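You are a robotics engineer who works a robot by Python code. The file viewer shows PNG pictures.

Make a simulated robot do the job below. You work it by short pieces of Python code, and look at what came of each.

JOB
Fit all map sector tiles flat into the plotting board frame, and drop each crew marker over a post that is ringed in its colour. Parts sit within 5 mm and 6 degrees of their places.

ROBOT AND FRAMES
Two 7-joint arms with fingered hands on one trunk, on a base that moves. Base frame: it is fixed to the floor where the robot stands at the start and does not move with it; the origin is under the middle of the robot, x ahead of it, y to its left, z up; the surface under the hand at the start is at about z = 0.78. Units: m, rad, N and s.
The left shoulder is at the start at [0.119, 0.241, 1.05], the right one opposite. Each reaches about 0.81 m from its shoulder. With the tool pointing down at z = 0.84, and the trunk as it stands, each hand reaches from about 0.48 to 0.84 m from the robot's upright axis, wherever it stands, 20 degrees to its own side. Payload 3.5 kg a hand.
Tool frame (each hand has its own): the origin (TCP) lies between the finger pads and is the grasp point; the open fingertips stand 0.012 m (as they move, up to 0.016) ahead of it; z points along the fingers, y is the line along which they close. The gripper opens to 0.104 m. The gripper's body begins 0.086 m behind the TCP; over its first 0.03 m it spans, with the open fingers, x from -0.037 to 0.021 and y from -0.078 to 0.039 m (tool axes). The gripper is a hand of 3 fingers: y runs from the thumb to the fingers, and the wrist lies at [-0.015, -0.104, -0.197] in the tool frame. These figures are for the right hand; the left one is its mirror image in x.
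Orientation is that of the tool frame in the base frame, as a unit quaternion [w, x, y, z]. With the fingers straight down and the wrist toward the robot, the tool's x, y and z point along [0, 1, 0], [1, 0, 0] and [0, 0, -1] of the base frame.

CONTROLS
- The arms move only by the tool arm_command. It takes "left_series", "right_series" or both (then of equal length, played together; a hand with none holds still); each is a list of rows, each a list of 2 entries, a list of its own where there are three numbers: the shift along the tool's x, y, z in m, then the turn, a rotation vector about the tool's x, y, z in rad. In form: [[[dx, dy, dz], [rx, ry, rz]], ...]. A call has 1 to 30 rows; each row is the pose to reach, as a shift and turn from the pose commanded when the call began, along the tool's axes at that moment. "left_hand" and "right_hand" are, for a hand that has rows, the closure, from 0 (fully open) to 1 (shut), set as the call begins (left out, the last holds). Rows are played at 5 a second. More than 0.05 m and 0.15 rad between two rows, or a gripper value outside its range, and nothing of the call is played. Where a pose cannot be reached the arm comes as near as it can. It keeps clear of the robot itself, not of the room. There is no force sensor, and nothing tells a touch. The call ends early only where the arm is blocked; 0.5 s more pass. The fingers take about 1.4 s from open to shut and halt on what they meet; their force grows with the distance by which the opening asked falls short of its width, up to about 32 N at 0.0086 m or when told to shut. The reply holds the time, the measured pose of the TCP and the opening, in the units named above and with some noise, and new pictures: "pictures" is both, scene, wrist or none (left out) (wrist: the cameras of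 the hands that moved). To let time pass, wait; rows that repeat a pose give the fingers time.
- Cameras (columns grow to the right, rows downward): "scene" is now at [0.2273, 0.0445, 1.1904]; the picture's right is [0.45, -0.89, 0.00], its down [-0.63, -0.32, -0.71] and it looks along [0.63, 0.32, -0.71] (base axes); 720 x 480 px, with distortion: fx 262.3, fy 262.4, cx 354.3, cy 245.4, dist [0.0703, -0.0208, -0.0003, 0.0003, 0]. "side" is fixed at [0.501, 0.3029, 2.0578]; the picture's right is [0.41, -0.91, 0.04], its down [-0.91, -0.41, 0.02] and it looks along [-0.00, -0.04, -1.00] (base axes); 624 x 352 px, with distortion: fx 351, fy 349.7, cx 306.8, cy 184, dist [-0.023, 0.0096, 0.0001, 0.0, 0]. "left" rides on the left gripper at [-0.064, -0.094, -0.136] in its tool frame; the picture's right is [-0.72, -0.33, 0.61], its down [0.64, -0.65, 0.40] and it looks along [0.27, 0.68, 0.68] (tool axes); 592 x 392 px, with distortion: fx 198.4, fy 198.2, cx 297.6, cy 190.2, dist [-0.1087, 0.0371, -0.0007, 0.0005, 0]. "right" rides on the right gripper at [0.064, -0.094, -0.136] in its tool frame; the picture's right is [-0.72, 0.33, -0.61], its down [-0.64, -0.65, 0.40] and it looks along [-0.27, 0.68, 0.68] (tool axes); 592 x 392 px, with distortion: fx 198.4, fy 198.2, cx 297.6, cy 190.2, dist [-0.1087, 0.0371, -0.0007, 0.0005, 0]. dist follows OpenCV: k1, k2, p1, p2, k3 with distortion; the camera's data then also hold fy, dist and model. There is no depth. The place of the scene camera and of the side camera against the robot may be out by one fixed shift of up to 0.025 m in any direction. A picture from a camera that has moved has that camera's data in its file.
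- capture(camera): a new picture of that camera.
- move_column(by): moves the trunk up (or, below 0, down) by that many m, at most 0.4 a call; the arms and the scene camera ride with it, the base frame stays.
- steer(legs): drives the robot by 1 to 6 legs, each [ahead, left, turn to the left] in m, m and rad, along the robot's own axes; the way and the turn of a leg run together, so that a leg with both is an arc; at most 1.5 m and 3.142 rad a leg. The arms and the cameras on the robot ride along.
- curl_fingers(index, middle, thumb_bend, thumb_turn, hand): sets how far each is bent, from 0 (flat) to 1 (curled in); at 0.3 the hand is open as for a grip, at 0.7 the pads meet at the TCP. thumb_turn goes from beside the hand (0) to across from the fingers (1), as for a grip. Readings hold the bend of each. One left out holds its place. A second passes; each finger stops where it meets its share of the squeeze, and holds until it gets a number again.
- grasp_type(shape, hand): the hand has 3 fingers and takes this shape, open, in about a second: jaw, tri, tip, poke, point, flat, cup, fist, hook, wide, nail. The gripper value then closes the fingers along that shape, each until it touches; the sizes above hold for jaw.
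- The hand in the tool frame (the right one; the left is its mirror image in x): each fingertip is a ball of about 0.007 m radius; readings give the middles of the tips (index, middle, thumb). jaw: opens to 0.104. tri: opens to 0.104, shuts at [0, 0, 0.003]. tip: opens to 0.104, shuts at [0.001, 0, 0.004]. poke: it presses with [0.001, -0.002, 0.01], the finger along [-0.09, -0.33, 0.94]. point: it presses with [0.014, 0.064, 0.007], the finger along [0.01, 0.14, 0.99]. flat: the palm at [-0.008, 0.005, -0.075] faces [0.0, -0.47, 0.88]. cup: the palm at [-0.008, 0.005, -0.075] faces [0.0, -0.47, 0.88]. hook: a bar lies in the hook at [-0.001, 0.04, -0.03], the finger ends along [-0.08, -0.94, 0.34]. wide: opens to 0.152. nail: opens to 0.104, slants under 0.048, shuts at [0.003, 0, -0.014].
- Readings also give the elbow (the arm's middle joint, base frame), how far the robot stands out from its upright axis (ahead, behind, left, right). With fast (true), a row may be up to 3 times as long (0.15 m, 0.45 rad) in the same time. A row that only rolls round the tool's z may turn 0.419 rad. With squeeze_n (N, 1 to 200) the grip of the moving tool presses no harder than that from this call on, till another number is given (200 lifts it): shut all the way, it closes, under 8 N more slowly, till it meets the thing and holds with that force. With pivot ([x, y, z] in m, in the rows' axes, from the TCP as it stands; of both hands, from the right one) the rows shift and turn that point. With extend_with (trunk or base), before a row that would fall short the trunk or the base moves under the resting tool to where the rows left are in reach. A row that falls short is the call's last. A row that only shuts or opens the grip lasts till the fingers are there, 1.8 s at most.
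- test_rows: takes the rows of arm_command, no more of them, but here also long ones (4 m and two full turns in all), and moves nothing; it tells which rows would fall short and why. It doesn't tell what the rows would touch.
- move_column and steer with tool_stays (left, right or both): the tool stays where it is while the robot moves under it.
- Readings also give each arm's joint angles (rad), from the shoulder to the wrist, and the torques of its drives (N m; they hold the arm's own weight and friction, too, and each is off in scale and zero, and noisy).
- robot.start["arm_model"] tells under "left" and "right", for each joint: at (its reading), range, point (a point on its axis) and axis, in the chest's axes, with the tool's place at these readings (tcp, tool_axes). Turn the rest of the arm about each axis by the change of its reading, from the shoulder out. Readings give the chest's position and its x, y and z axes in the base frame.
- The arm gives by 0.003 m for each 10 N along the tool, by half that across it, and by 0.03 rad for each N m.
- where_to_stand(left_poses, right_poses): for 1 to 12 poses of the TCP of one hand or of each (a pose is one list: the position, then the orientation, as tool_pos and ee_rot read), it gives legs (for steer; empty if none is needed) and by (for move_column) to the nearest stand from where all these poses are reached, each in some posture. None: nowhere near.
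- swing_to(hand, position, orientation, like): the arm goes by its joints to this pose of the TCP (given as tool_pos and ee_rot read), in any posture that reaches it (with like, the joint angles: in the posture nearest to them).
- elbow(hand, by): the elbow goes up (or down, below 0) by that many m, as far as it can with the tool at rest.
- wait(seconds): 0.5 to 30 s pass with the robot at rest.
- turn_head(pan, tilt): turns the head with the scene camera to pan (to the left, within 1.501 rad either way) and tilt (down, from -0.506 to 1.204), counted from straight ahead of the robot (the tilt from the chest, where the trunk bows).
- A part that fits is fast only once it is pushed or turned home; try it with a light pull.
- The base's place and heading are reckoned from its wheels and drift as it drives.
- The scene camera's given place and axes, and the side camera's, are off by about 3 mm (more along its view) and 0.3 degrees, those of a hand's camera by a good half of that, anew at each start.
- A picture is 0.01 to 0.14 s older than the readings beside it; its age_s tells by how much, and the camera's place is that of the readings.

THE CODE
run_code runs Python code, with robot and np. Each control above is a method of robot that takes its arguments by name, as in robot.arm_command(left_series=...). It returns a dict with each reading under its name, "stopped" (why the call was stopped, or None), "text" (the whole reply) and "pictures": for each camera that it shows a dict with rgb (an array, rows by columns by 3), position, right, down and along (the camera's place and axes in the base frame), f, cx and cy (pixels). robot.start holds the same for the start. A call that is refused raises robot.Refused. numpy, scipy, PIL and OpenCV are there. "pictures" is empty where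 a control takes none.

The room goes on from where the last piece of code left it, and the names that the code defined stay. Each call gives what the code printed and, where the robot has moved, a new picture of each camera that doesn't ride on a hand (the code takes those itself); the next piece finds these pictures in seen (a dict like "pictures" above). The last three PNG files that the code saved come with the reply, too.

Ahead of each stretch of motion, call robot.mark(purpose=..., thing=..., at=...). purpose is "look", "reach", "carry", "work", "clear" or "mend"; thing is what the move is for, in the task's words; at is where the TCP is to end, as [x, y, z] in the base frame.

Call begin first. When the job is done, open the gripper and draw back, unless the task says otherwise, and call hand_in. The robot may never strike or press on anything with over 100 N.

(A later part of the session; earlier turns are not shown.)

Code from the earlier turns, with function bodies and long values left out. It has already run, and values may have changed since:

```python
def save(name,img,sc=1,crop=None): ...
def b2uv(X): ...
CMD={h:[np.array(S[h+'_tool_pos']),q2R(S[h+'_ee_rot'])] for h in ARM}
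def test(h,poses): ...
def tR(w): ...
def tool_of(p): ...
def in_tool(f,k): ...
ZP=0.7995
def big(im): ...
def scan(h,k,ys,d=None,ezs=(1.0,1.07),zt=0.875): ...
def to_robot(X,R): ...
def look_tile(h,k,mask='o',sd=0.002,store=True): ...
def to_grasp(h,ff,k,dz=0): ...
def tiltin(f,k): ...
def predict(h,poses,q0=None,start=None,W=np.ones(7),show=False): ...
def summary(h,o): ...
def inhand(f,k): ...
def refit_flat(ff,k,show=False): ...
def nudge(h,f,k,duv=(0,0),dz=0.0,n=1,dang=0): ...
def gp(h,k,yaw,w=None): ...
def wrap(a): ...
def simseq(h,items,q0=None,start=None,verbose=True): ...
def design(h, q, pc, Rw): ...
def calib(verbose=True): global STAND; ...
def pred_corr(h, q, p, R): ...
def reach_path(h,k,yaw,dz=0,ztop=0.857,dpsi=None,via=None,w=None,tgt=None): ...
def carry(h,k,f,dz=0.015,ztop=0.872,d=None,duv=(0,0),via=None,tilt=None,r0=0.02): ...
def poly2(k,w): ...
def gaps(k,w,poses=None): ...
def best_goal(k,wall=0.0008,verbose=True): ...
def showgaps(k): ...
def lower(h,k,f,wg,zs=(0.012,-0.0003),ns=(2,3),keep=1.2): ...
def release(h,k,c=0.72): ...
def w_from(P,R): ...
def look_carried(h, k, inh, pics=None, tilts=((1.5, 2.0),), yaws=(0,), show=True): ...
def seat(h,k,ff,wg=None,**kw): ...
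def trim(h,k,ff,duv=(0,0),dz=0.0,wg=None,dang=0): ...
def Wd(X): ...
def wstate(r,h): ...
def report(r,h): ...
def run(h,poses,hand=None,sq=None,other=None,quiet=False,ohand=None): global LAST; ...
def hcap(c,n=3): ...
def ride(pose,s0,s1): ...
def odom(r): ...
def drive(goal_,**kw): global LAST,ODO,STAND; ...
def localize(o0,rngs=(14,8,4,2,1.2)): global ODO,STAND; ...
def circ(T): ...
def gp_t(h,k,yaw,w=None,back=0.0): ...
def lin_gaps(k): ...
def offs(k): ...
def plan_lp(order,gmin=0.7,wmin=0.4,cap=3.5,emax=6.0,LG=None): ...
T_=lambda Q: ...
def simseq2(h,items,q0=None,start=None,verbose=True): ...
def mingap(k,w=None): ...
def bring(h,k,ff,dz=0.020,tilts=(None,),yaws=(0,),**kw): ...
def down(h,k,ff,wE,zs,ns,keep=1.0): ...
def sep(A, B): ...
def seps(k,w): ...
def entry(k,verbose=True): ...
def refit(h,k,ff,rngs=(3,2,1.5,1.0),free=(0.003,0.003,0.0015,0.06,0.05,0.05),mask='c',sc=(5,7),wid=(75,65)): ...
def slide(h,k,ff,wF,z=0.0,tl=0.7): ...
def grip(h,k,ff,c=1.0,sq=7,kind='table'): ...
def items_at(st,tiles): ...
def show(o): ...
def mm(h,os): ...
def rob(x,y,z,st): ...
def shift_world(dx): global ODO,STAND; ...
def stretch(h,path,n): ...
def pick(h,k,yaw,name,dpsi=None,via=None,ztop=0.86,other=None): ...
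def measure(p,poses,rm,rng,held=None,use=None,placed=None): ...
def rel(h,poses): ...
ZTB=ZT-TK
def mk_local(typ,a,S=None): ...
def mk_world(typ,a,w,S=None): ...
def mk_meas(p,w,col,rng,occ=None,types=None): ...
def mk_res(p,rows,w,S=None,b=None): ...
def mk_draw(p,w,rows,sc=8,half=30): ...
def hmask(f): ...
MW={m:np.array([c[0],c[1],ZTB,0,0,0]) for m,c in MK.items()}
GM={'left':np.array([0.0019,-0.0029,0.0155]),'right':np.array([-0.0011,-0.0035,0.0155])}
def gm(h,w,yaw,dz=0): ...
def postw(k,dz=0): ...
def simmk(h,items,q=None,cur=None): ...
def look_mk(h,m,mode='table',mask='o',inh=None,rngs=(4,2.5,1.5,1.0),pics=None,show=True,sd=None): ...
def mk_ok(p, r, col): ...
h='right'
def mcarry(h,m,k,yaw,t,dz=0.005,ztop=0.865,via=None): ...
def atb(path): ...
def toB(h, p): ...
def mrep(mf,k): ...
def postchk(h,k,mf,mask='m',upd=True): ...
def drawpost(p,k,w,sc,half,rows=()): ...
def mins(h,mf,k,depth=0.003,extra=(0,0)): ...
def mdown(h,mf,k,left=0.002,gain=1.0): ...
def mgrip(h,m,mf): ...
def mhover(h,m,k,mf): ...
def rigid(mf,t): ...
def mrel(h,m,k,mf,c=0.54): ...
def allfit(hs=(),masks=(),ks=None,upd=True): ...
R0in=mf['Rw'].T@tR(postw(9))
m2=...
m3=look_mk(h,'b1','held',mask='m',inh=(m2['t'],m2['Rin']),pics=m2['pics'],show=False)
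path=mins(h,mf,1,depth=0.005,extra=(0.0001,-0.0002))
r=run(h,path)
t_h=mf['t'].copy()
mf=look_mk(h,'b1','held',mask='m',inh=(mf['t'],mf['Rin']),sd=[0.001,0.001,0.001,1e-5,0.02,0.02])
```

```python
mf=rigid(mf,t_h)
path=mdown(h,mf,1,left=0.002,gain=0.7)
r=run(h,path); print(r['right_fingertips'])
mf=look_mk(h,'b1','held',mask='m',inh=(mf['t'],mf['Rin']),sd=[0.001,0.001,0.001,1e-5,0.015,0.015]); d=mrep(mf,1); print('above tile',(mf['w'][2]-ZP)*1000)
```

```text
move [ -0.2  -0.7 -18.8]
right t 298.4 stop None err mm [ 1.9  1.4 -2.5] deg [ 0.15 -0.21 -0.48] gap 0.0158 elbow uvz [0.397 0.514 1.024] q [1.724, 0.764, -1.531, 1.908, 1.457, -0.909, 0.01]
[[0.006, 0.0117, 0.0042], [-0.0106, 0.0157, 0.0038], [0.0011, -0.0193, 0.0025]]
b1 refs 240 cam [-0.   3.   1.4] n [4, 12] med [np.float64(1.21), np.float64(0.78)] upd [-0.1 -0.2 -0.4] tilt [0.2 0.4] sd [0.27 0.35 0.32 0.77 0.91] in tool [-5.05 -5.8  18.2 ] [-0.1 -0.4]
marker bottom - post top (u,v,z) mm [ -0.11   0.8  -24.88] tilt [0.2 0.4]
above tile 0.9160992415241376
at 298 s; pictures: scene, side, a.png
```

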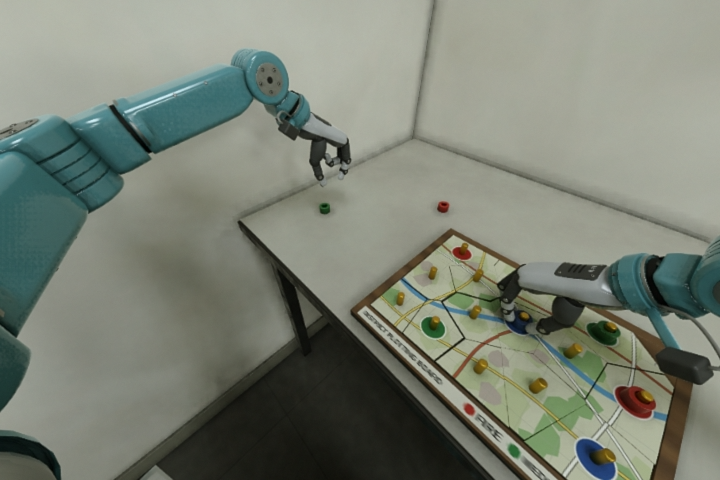

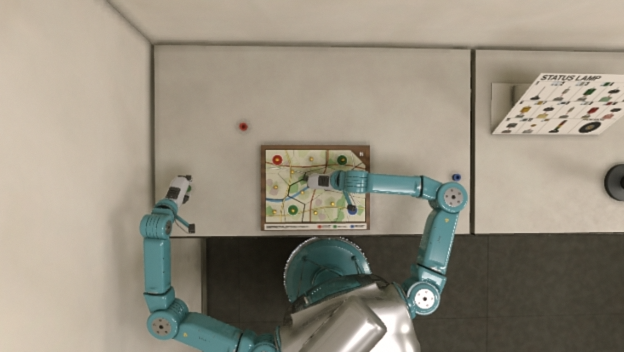

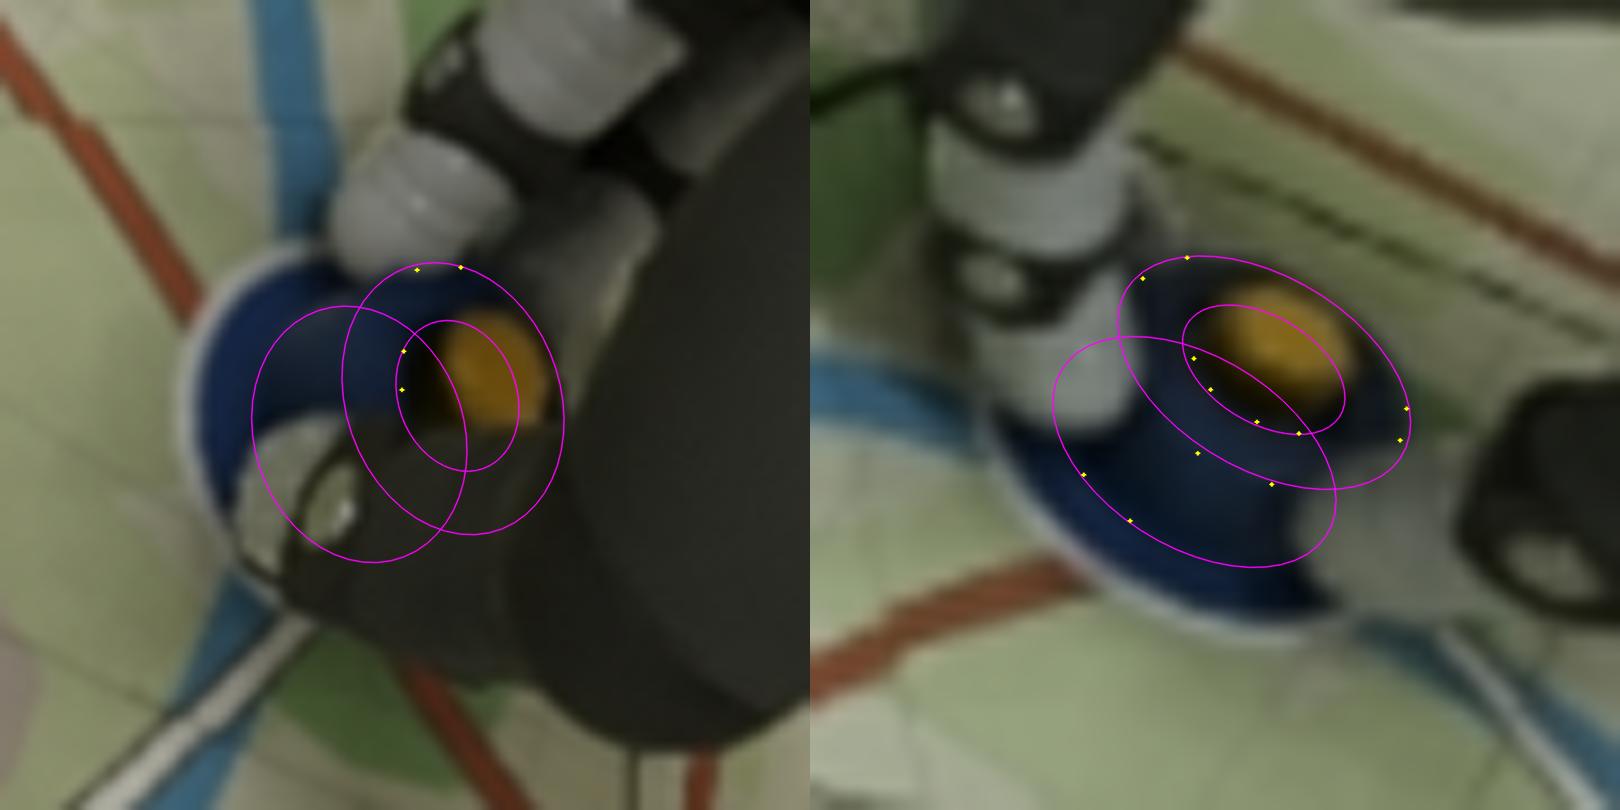

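```python
MN={'r':'red','g':'green','b':'blue'}
m2=mrel(h,'b1',1,mf,c=0.56)
simmk(h,[('b2',4,95,130)]); simmk(h,[('b2',4,105,130)]); simmk(h,[('b2',4,100,125)]); simmk(h,[('b2',4,100,135)])
path=reach_path(h,'b2',100,dz=0.003,ztop=0.862,tgt=gm(h,MW['b2'],100))
for p,R in path: print((b2uv(p)*1000).round(0),round(p[2],4),end=' | ')
```

```text
right t 300.0 stop None err mm [ 2.2  1.4 -2.3] deg [ 0.15 -0.21 -0.48] gap 0.0422 elbow uvz [0.403 0.513 1.023] q [1.724, 0.766, -1.531, 1.908, 1.457, -0.909, 0.009]
b1 refs 240 cam [-0.   3.1  1.5] n [13, 16] med [np.float64(0.68), np.float64(0.71)] upd [-0.2  0.8 -0.3] tilt [ 0.5 -0.5] sd [0.21 0.27 0.23 0.64 0.59] in tool [-4.79 -5.53 19.55] [0.2 0.5]
marker bottom - post top (u,v,z) mm [ -0.24   0.81 -26.06] tilt [ 0.5 -0.5]
 reach b2 95 margin 0.40 (j4 row 6/18) q4min 1.46 |q6|min 0.94 q2max 1.86 elbow z 1.030..1.053 u 0.40..0.60 wrist u 0.12 qend [ 1.74  1.83 -1.68  1.46  2.29 -1.21 -1.45]
 carry 4 130 margin 0.16 (j4 row 11/15) q4min 1.47 |q6|min 0.94 q2max 1.89 elbow z 1.029..1.029 u 0.52..0.61 wrist u 0.24 qend [ 1.67  1.22 -1.51  2.34  1.73 -0.94 -0.47]
 reach b2 105 margin 0.42 (j4 row 5/18) q4min 1.37 |q6|min 0.94 q2max 1.80 elbow z 1.030..1.054 u 0.40..0.60 wrist u 0.12 qend [ 1.69  1.77 -1.64  1.37  2.31 -1.33 -1.62]
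 carry 4 130 margin 0.16 (j4 row 12/15) q4min 1.38 |q6|min 0.95 q2max 1.84 elbow z 1.028..1.028 u 0.52..0.60 wrist u 0.24 qend [ 1.66  1.22 -1.49  2.34  1.73 -0.95 -0.47]
 reach b2 100 margin 0.41 (j4 row 5/18) q4min 1.41 |q6|min 0.94 q2max 1.83 elbow z 1.030..1.054 u 0.40..0.60 wrist u 0.12 qend [ 1.71  1.8  -1.66  1.41  2.3  -1.27 -1.54]
 carry 4 125 margin 0.13 (j4 row 12/15) q4min 1.42 |q6|min 0.92 q2max 1.87 elbow z 1.029..1.029 u 0.52..0.61 wrist u 0.25 qend [ 1.66  1.24 -1.5   2.37  1.65 -0.92 -0.34]
 reach b2 100 margin 0.41 (j4 row 5/18) q4min 1.41 |q6|min 0.94 q2max 1.83 elbow z 1.030..1.054 u 0.40..0.60 wrist u 0.12 qend [ 1.71  1.8  -1.66  1.41  2.3  -1.27 -1.54]
 carry 4 135 margin 0.20 (j4 row 11/15) q4min 1.42 |q6|min 0.98 q2max 1.86 elbow z 1.028..1.028 u 0.51..0.60 wrist u 0.24 qend [ 1.67  1.2  -1.5   2.31  1.79 -0.98 -0.58]
reach b2 18 corr [1.  4.1 0.9] margin 0.40 (j4 row 5/18) q4min 1.41 |q6|min 0.95 q2max 1.84 elbow z 1.030..1.054 u 0.40..0.60 wrist u 0.12 qend [ 1.71  1.81 -1.66  1.41  2.3  -1.28 -1.54]
[ 20. 554.] 0.8367 | [ 32. 555.] 0.8562 | [ 68. 556.] 0.8612 | [108. 557.] 0.862 | [148. 558.] 0.862 | [187. 559.] 0.862 | [227. 561.] 0.862 | [266. 562.] 0.862 | [306. 563.] 0.862 | [346. 564.] 0.862 | [385. 565.] 0.862 | [425. 567.] 0.862 | [465. 568.] 0.862 | [504. 569.] 0.8602 | [536. 570.] 0.8517 | [539. 570.] 0.8271 | [539. 570.] 0.8094 | [539. 570.] 0.7994 |
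at 300 s; pictures: scene, side, a.png
```

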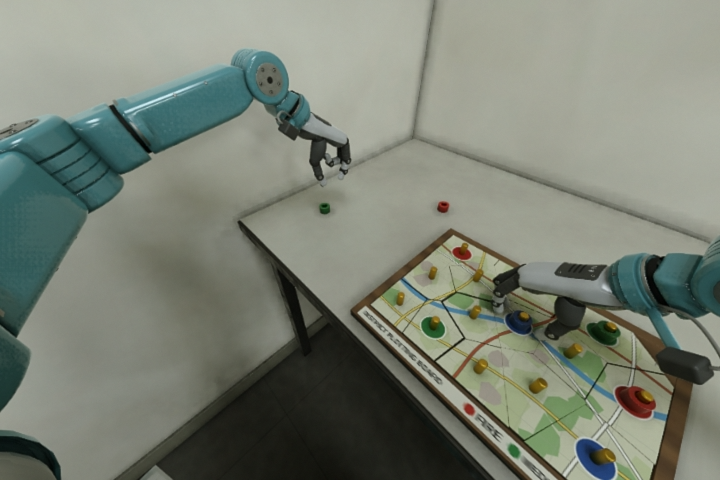

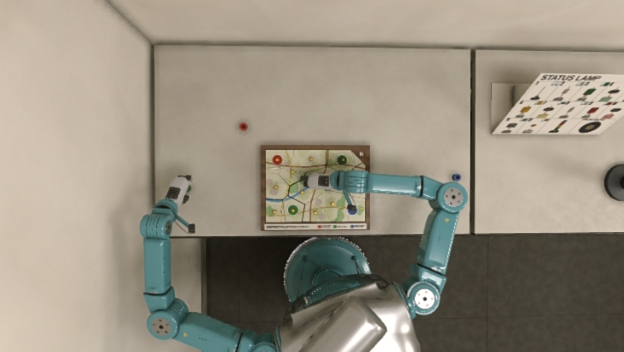

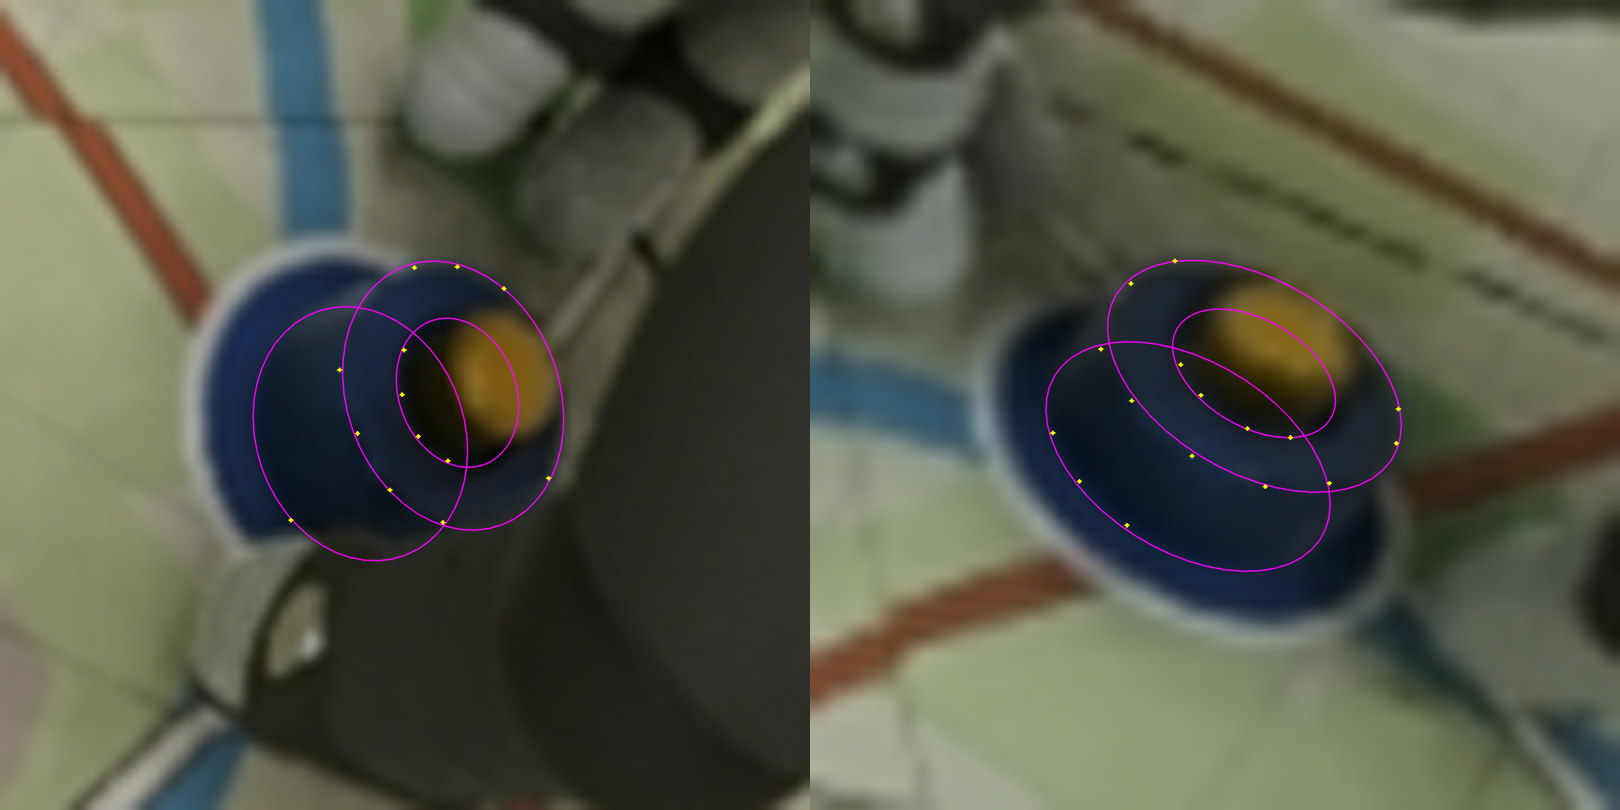

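```python
GM['right']=np.array([-0.0004,-0.0038,0.0150])
path=reach_path(h,'b2',100,dz=0.003,ztop=0.862,tgt=gm(h,MW['b2'],100))
robot.mark(purpose='reach',thing='blue crew marker',at=toB(h,path[-1][0]))
r=run(h,path,hand=0.46)
mf=look_mk(h,'b2','table',mask='mo',rngs=(6,4,2.5,1.5,1.0)); print('off',((mf['t']-GM[h])*1000).round(1),'z vs table',(mf['w'][2]-ZTB)*1000)
save('b.png',mf['pics'][0]['rgb'],2)
```

```text
reach b2 18 corr [1.  4.1 0.9] margin 0.41 (j4 row 5/18) q4min 1.41 |q6|min 0.95 q2max 1.84 elbow z 1.030..1.054 u 0.40..0.60 wrist u 0.12 qend [ 1.71  1.8  -1.66  1.41  2.3  -1.28 -1.54]
right t 304.0 stop None err mm [-2.6 -2.4 -0.8] deg [-0.21 -0.25 -0.21] gap 0.055 elbow uvz [0.602 0.285 1.054] q [1.665, 1.822, -1.623, 1.433, 2.313, -1.262, -1.546]
b2 refs 9 cam [2.4 3.9 0.7] n [30] med [np.float64(0.57)] upd [ 3.   1.1 -0.2] tilt [0.1 0. ] sd [0.19 0.22 0.34 0.18 0.17] in tool [-3.64 -4.65 16.4 ] [-0.3 -0.1]
off [-3.2 -0.8  1.4] z vs table -0.18291796521230363
at 304 s; pictures: scene, side, a.png, b.png
```

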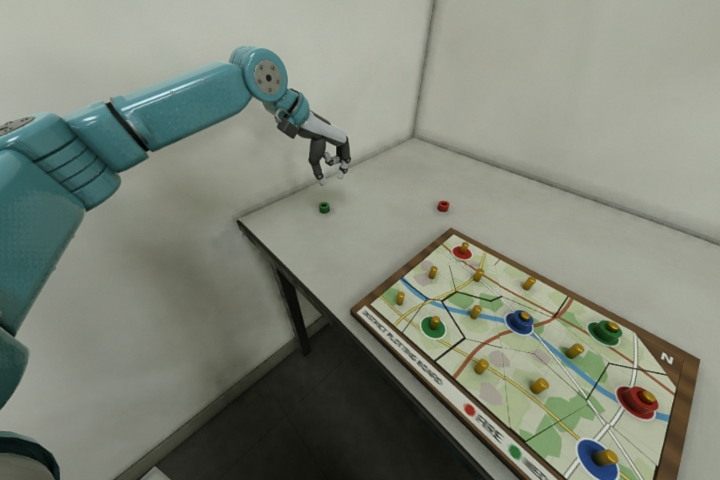

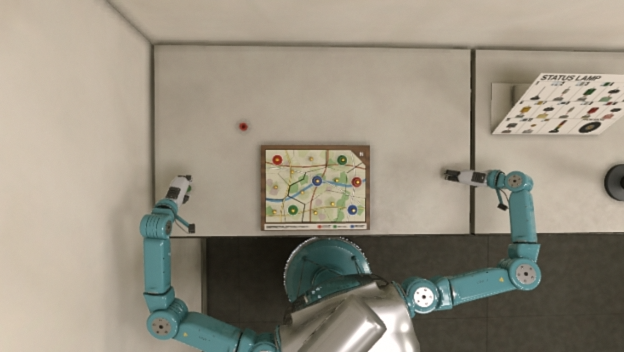

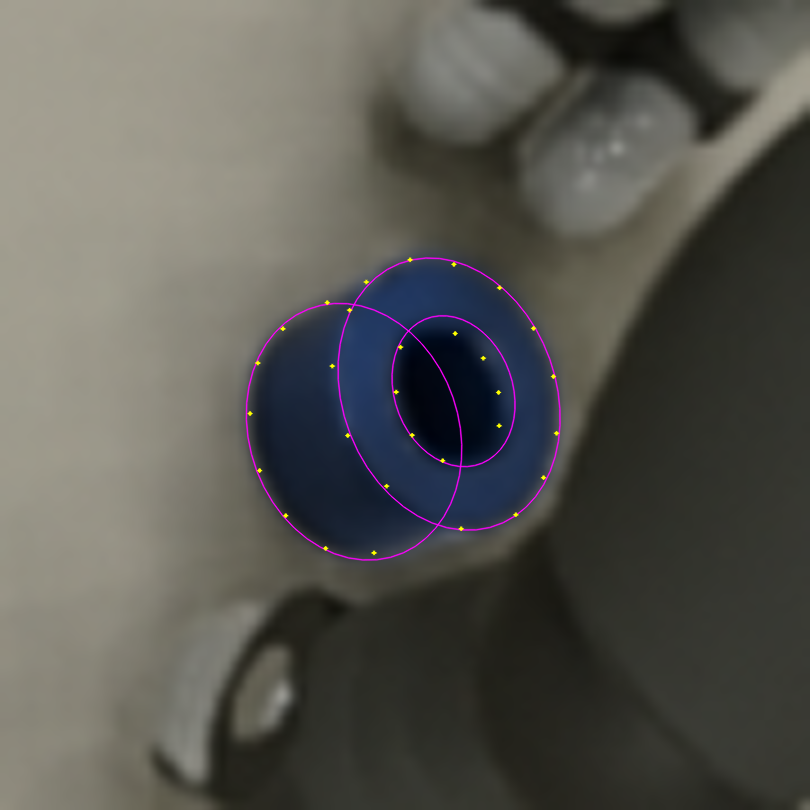

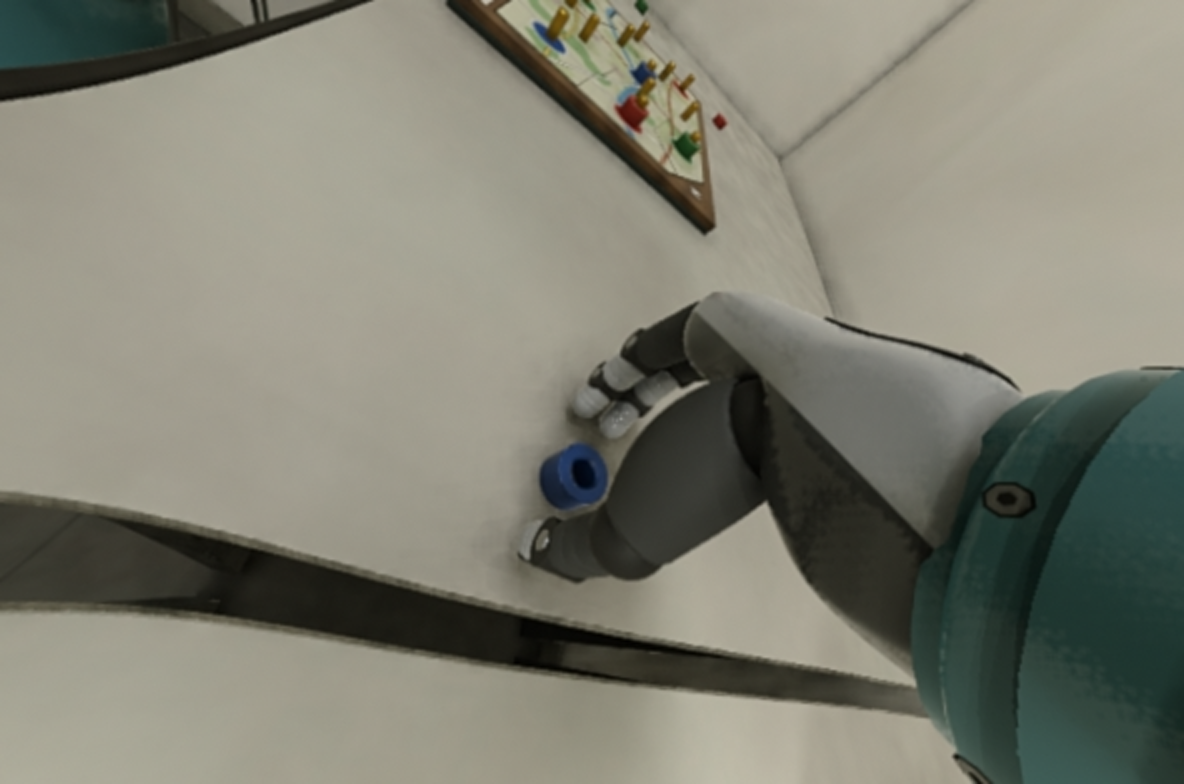

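```python
m2=look_mk(h,'b2','table',mask='mo',pics=mf['pics'],sd=[0.004,0.004,0.004,1e-5,0.003,0.003],show=False); MW['b2']=mf['w'].copy()
def mcorr(h,mf,c=0.6,dzgain=1.0):
    p,R=CMD[h]; d=(mf['t']-GM[h])*[1,1,dzgain]; return run(h,[(p+R@d*s,R) for s in(0.5,0.9,1)],hand=c)
r=mcorr(h,mf,dzgain=0.6)
mf=look_mk(h,'b2','table',mask='mo'); print('off',((mf['t']-GM[h])*1000).round(1),'z vs table',(mf['w'][2]-ZTB)*1000, r['right_fingertips'])
```

```text
b2 refs 9 cam [2.6 3.9 0.7] n [31] med [np.float64(0.61)] upd [-0.1  0.3 -0.4] tilt [0.1 0. ] sd [0.27 0.31 0.5  0.17 0.17] in tool [-3.79 -4.41 16.72] [-0.2 -0.2]
right t 305.1 stop None err mm [-1.8 -1.1  0.2] deg [-0.32 -0.37 -0.21] gap 0.0421 elbow uvz [0.601 0.289 1.056] q [1.665, 1.813, -1.621, 1.415, 2.314, -1.267, -1.55]
b2 refs 9 cam [2.2 3.8 0.5] n [28] med [np.float64(0.85)] upd [ 0.4  0.4 -0.2] tilt [0.1 0. ] sd [0.2  0.22 0.35 0.17 0.17] in tool [-0.55 -3.85 16.99] [-0.2 -0.2]
off [-0.2 -0.   2. ] z vs table -0.33813313445829607 [[0.0055, 0.0283, 0.0041], [-0.0108, 0.0279, 0.004], [0.0004, -0.0279, 0.003]]
at 305 s; pictures: scene, side, a.png
```

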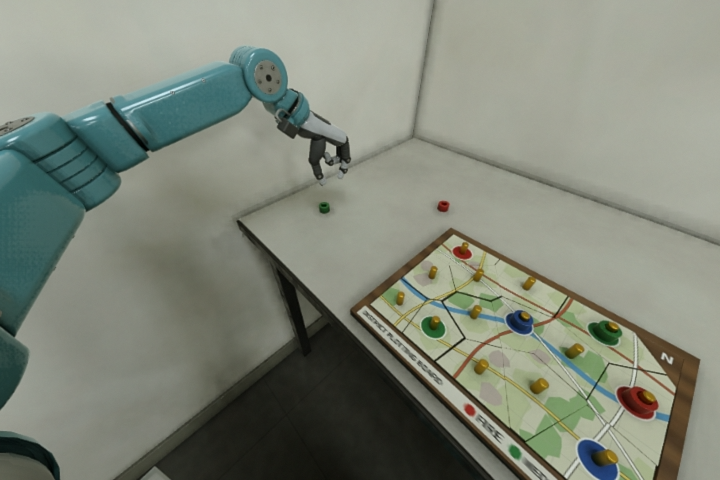

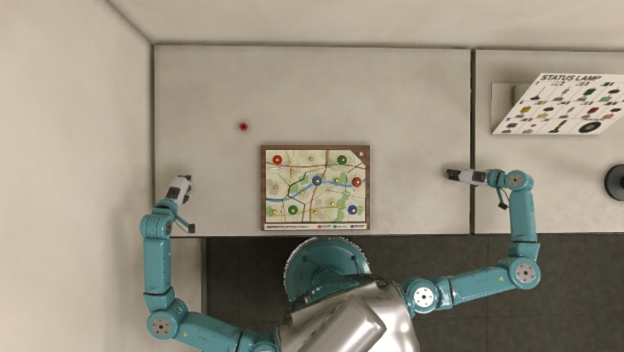

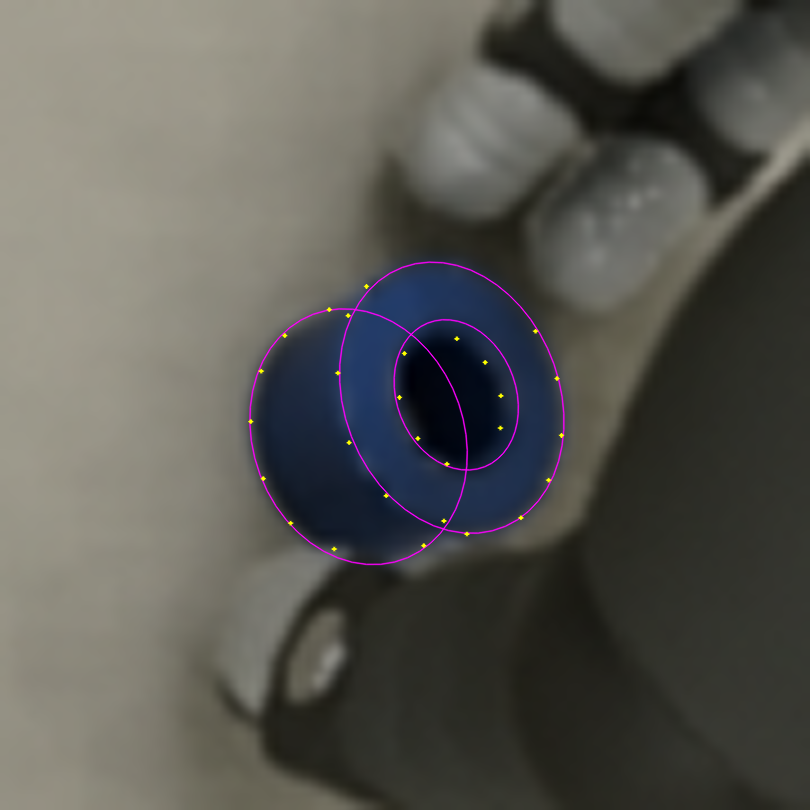

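```python
p,R=CMD[h]; r=run(h,[(p-[0,0,0.0018],R)])
mf['t'][2]-=0.0018
mf=mgrip(h,'b2',mf)
path=mcarry(h,'b2',4,132,mf['t'],dz=0.0055)
for p,R in path: print((b2uv(p)*1000).round(0),round(p[2],4),end=' | ')
print(test(h,path))
```

```text
right t 305.6 stop None err mm [-3.3  0.2 -0.3] deg [-0.33 -0.25 -0.21] gap 0.0418 elbow uvz [0.602 0.288 1.054] q [1.663, 1.81, -1.627, 1.415, 2.316, -1.262, -1.552]
right t 306.9 stop None err mm [-3.2  0.1 -0.2] deg [-0.32 -0.37 -0.21] gap 0.0205 elbow uvz [0.602 0.288 1.054] q [1.663, 1.81, -1.625, 1.415, 2.316, -1.262, -1.552]
[[0.006, 0.0143, 0.0035], [-0.0111, 0.0163, 0.0047], [0.0003, -0.0208, 0.0022]]
b2 refs 9 cam [3.7 4.1 0.5] n [19] med [np.float64(0.47)] upd [0.9 0.8 0.3] tilt [0.6 0.5] sd [0.32 0.28 0.44 0.66 0.84] in tool [-1.58 -6.42 14.87] [ 0.2 -0.8]
reach 4 15 corr [-2.3  3.3  1. ] margin 0.17 (j4 row 12/15) q4min 1.40 |q6|min 1.02 q2max 1.86 elbow z 1.033..1.033 u 0.52..0.60 wrist u 0.24 qend [ 1.68  1.22 -1.41  2.34  1.81 -1.02 -0.49]
[541. 574.] 0.8129 | [541. 574.] 0.8391 | [521. 567.] 0.8612 | [484. 556.] 0.8647 | [446. 544.] 0.865 | [409. 532.] 0.865 | [371. 521.] 0.865 | [334. 509.] 0.865 | [297. 497.] 0.865 | [259. 486.] 0.865 | [222. 474.] 0.865 | [191. 464.] 0.8638 | [167. 457.] 0.8606 | [152. 452.] 0.8538 | [150. 452.] 0.8447 | every row is in reach
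at 307 s; pictures: scene, side, a.png
```

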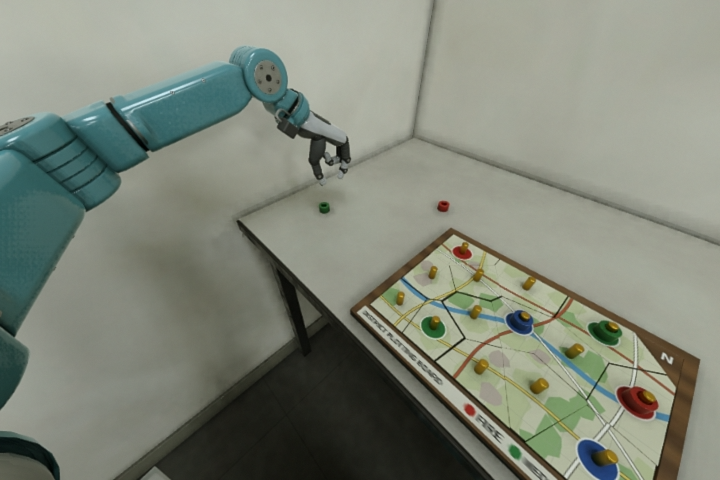

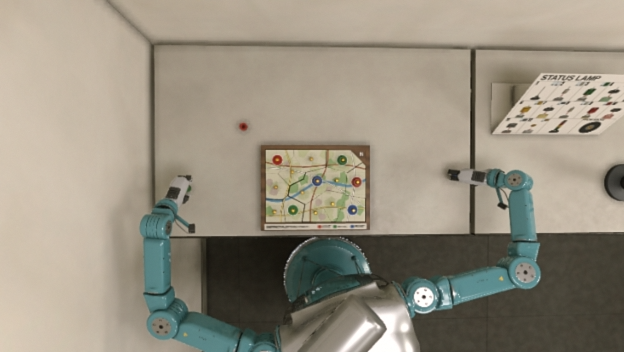

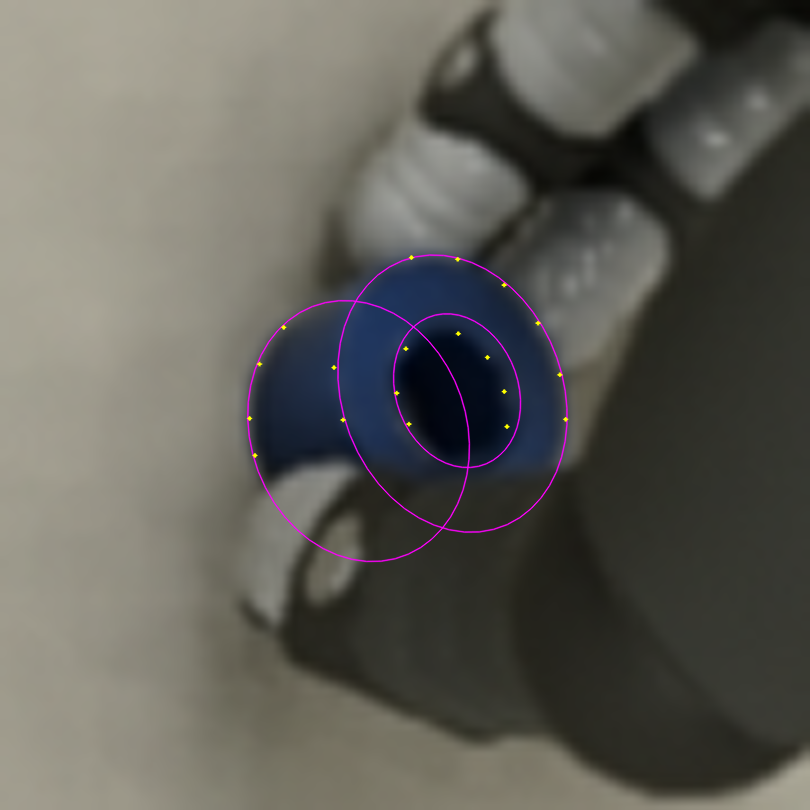

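```python
robot.mark(purpose='carry',thing='blue crew marker',at=toB(h,path[-1][0]-[0,0,0.028]))
t_g=mf['t'].copy()
r=run(h,path); print(r['right_fingertips'])
mf=mhover(h,'b2',4,mf); mrep(rigid(mf,t_g),4)
```

```text
right t 310.3 stop None err mm [ 1.  -0.1 -0.9] deg [ 0.01 -0.36 -0.4 ] gap 0.0203 elbow uvz [0.517 0.439 1.04 ] q [1.761, 1.23, -1.499, 2.349, 1.813, -0.995, -0.482]
[[0.0068, 0.0144, 0.0046], [-0.0116, 0.0162, 0.0034], [0.0002, -0.0192, 0.0031]]
b2 refs 143 cam [-1.9  4.   0.9] n [16, 11] med [np.float64(0.6), np.float64(0.71)] upd [-0.8  0.7  0.6] tilt [ 2.6 -1.5] sd [0.17 0.16 0.12 0.73 0.85] in tool [-2.47 -5.81 14.3 ] [1.8 2. ]
post 4 shift [-0.06  0.07  0.12] sd [0.07 0.05] n [26, 11]
marker bottom - post top (u,v,z) mm [-0.48  1.41  4.03] tilt [ 2.6 -1.5]
marker bottom - post top (u,v,z) mm [0.36 0.74 3.45] tilt [0. 0.]
at 310 s; pictures: scene, side, a.png
```

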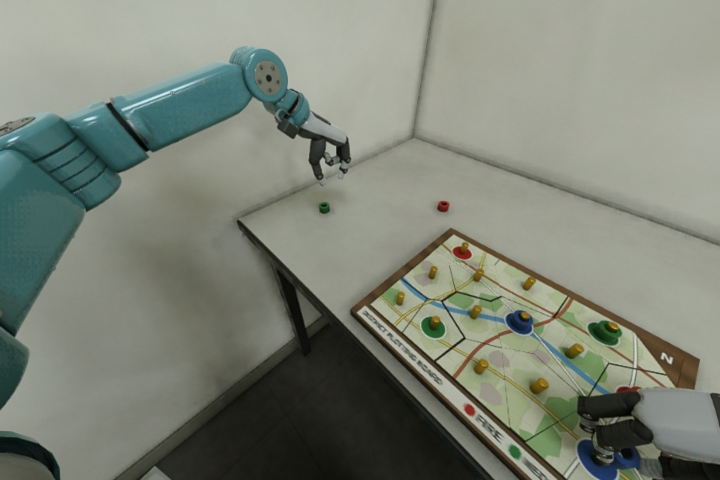

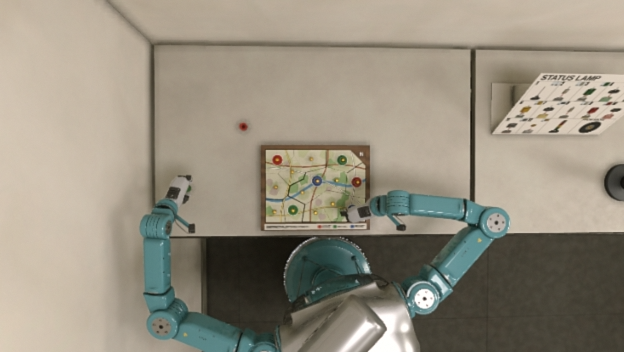

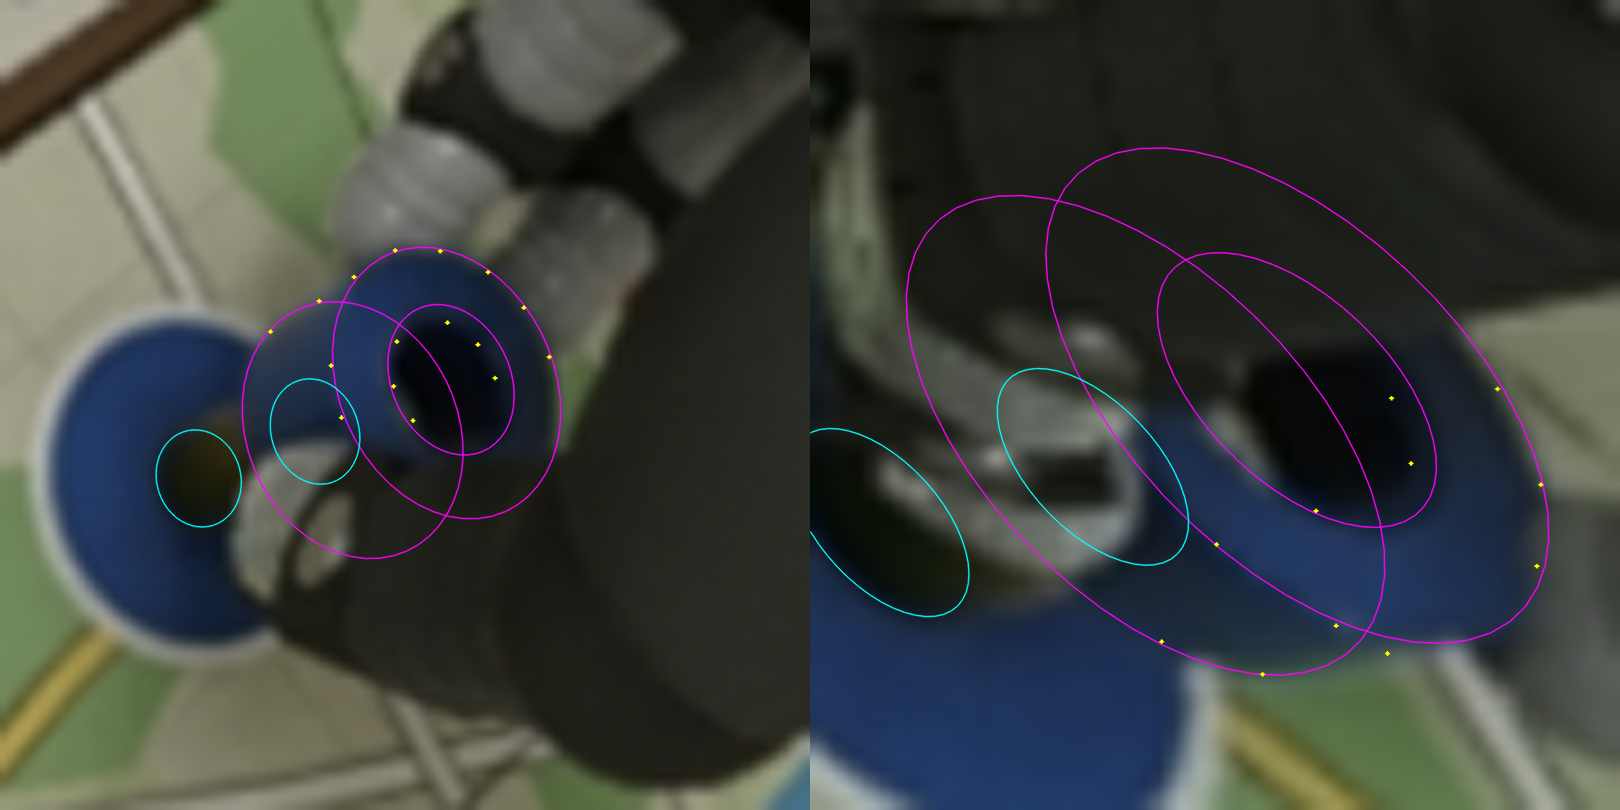

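```python
t_h=mf['t']*0.7+t_g*0.3; mf=rigid(mf,t_h); mrep(mf,4)
path=mins(h,mf,4,depth=0.004,extra=(0,-0.0003))
r=run(h,path); print(r['right_fingertips'])
mf=look_mk(h,'b2','held',mask='m',inh=(mf['t'],mf['Rin']),sd=[0.001,0.001,0.001,1e-5,0.02,0.02]); d=mrep(mf,4); mrep(rigid(mf,t_h),4)
```

```text
marker bottom - post top (u,v,z) mm [-0.23  1.21  3.85] tilt [0. 0.]
move [-0.7 -0.6 -7.9]
right t 311.6 stop None err mm [-1.3  0.8 -1.3] deg [ 0.05 -0.47 -0.4 ] gap 0.0203 elbow uvz [0.518 0.44  1.037] q [1.744, 1.229, -1.508, 2.358, 1.785, -0.979, -0.473]
[[0.0068, 0.0144, 0.0046], [-0.0116, 0.0162, 0.0034], [0.0002, -0.0192, 0.0031]]
b2 refs 143 cam [ 1.1  3.7 -0.2] n [15, 11] med [np.float64(0.85), np.float64(0.22)] upd [-0.1  0.6  0.6] tilt [ 4.1 -1.6] sd [0.17 0.2  0.12 0.84 0.86] in tool [-2.78 -6.08 13.87] [3.1 2.6]
marker bottom - post top (u,v,z) mm [-0.77 -0.25 -2.47] tilt [ 4.1 -1.6]
marker bottom - post top (u,v,z) mm [-0.69 -0.83 -3.07] tilt [0. 0.]
at 312 s; pictures: scene, side, a.png
```

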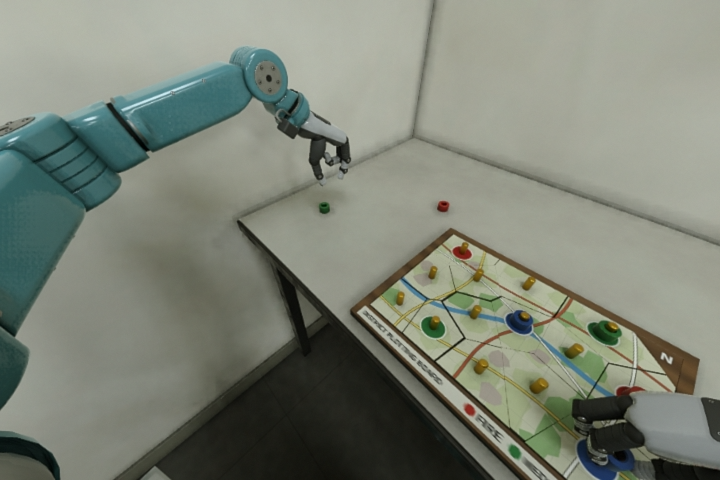

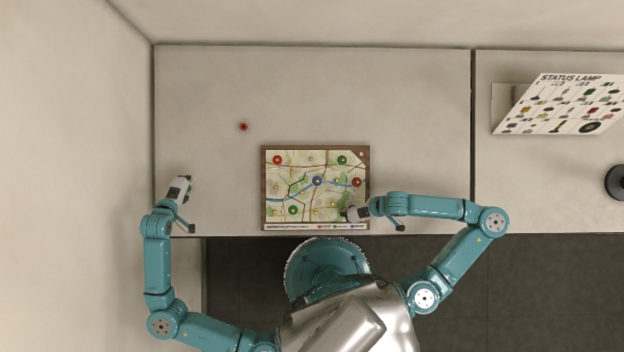

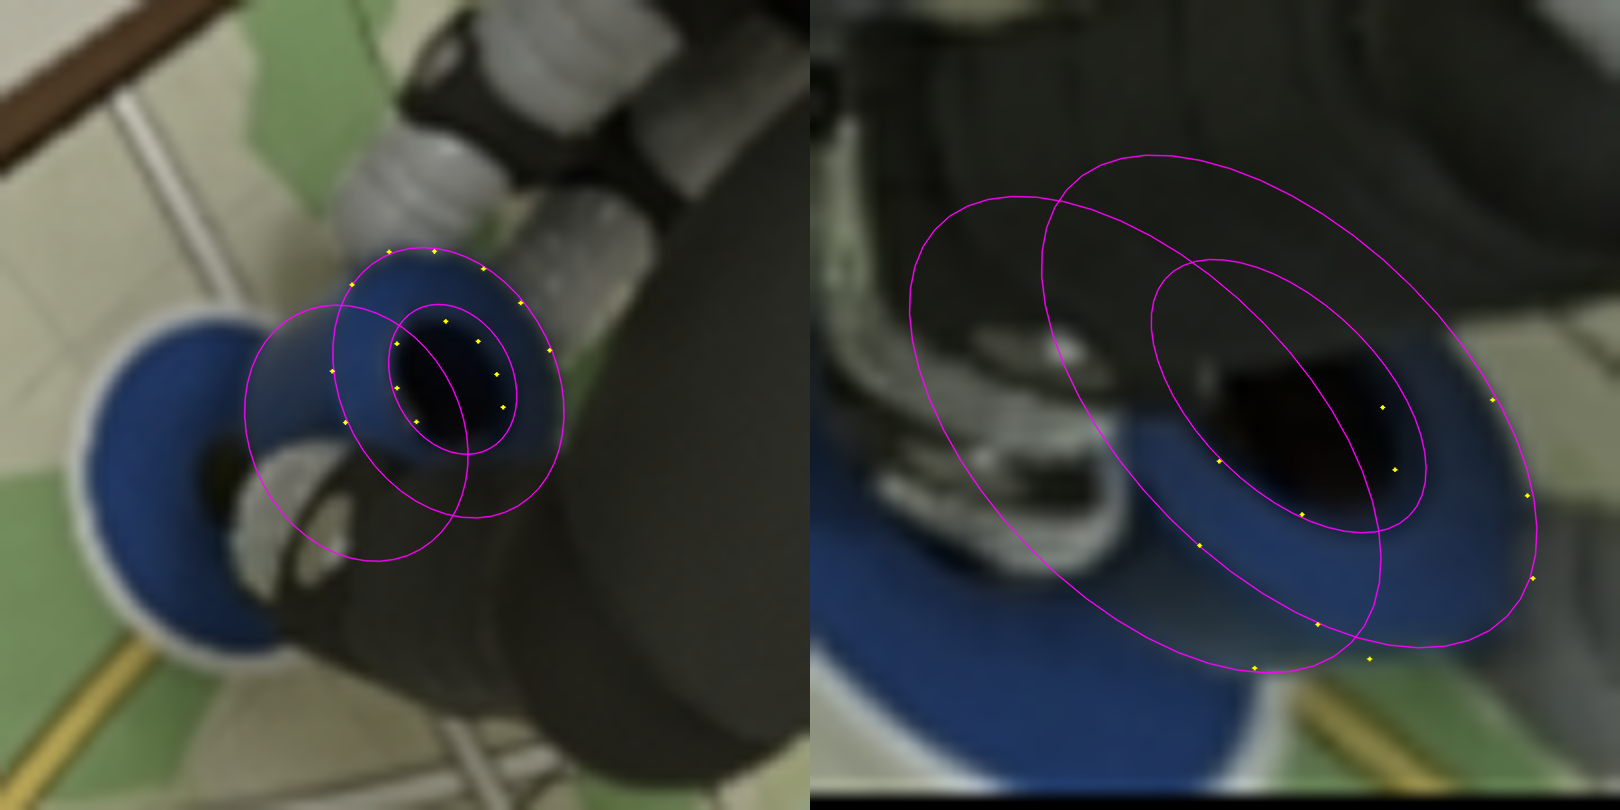

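```python
mf=rigid(mf,t_h)
path=mdown(h,mf,4,left=0.002,gain=1.0)
r=run(h,path); print(r['right_fingertips'])
mf=look_mk(h,'b2','held',mask='m',inh=(mf['t'],mf['Rin']),sd=[0.001,0.001,0.001,1e-5,0.015,0.015]); d=mrep(mf,4); print('above tile',(mf['w'][2]-ZP)*1000)
```

```text
move [  1.   -0.3 -20.7]
right t 313.2 stop None err mm [-1.3  1.4 -2.1] deg [ 0.01 -0.36 -0.4 ] gap 0.0192 elbow uvz [0.517 0.44  1.029] q [1.689, 1.225, -1.536, 2.344, 1.733, -0.939, -0.494]
[[0.0057, 0.0124, 0.0042], [-0.0105, 0.016, 0.0035], [-0.0004, -0.0209, 0.0029]]
b2 refs 143 cam [-0.5  3.1  0.7] n [11, 7] med [np.float64(0.55), np.float64(0.38)] upd [-0.2  0.1 -0.1] tilt [ 1.1 -0.2] sd [0.16 0.24 0.15 0.8  0.61] in tool [-2.38 -5.86 14.55] [0.7 0.4]
marker bottom - post top (u,v,z) mm [ -1.08   0.22 -24.77] tilt [ 1.1 -0.2]
above tile 1.027431821598035
at 313 s; pictures: scene, side, a.png
```

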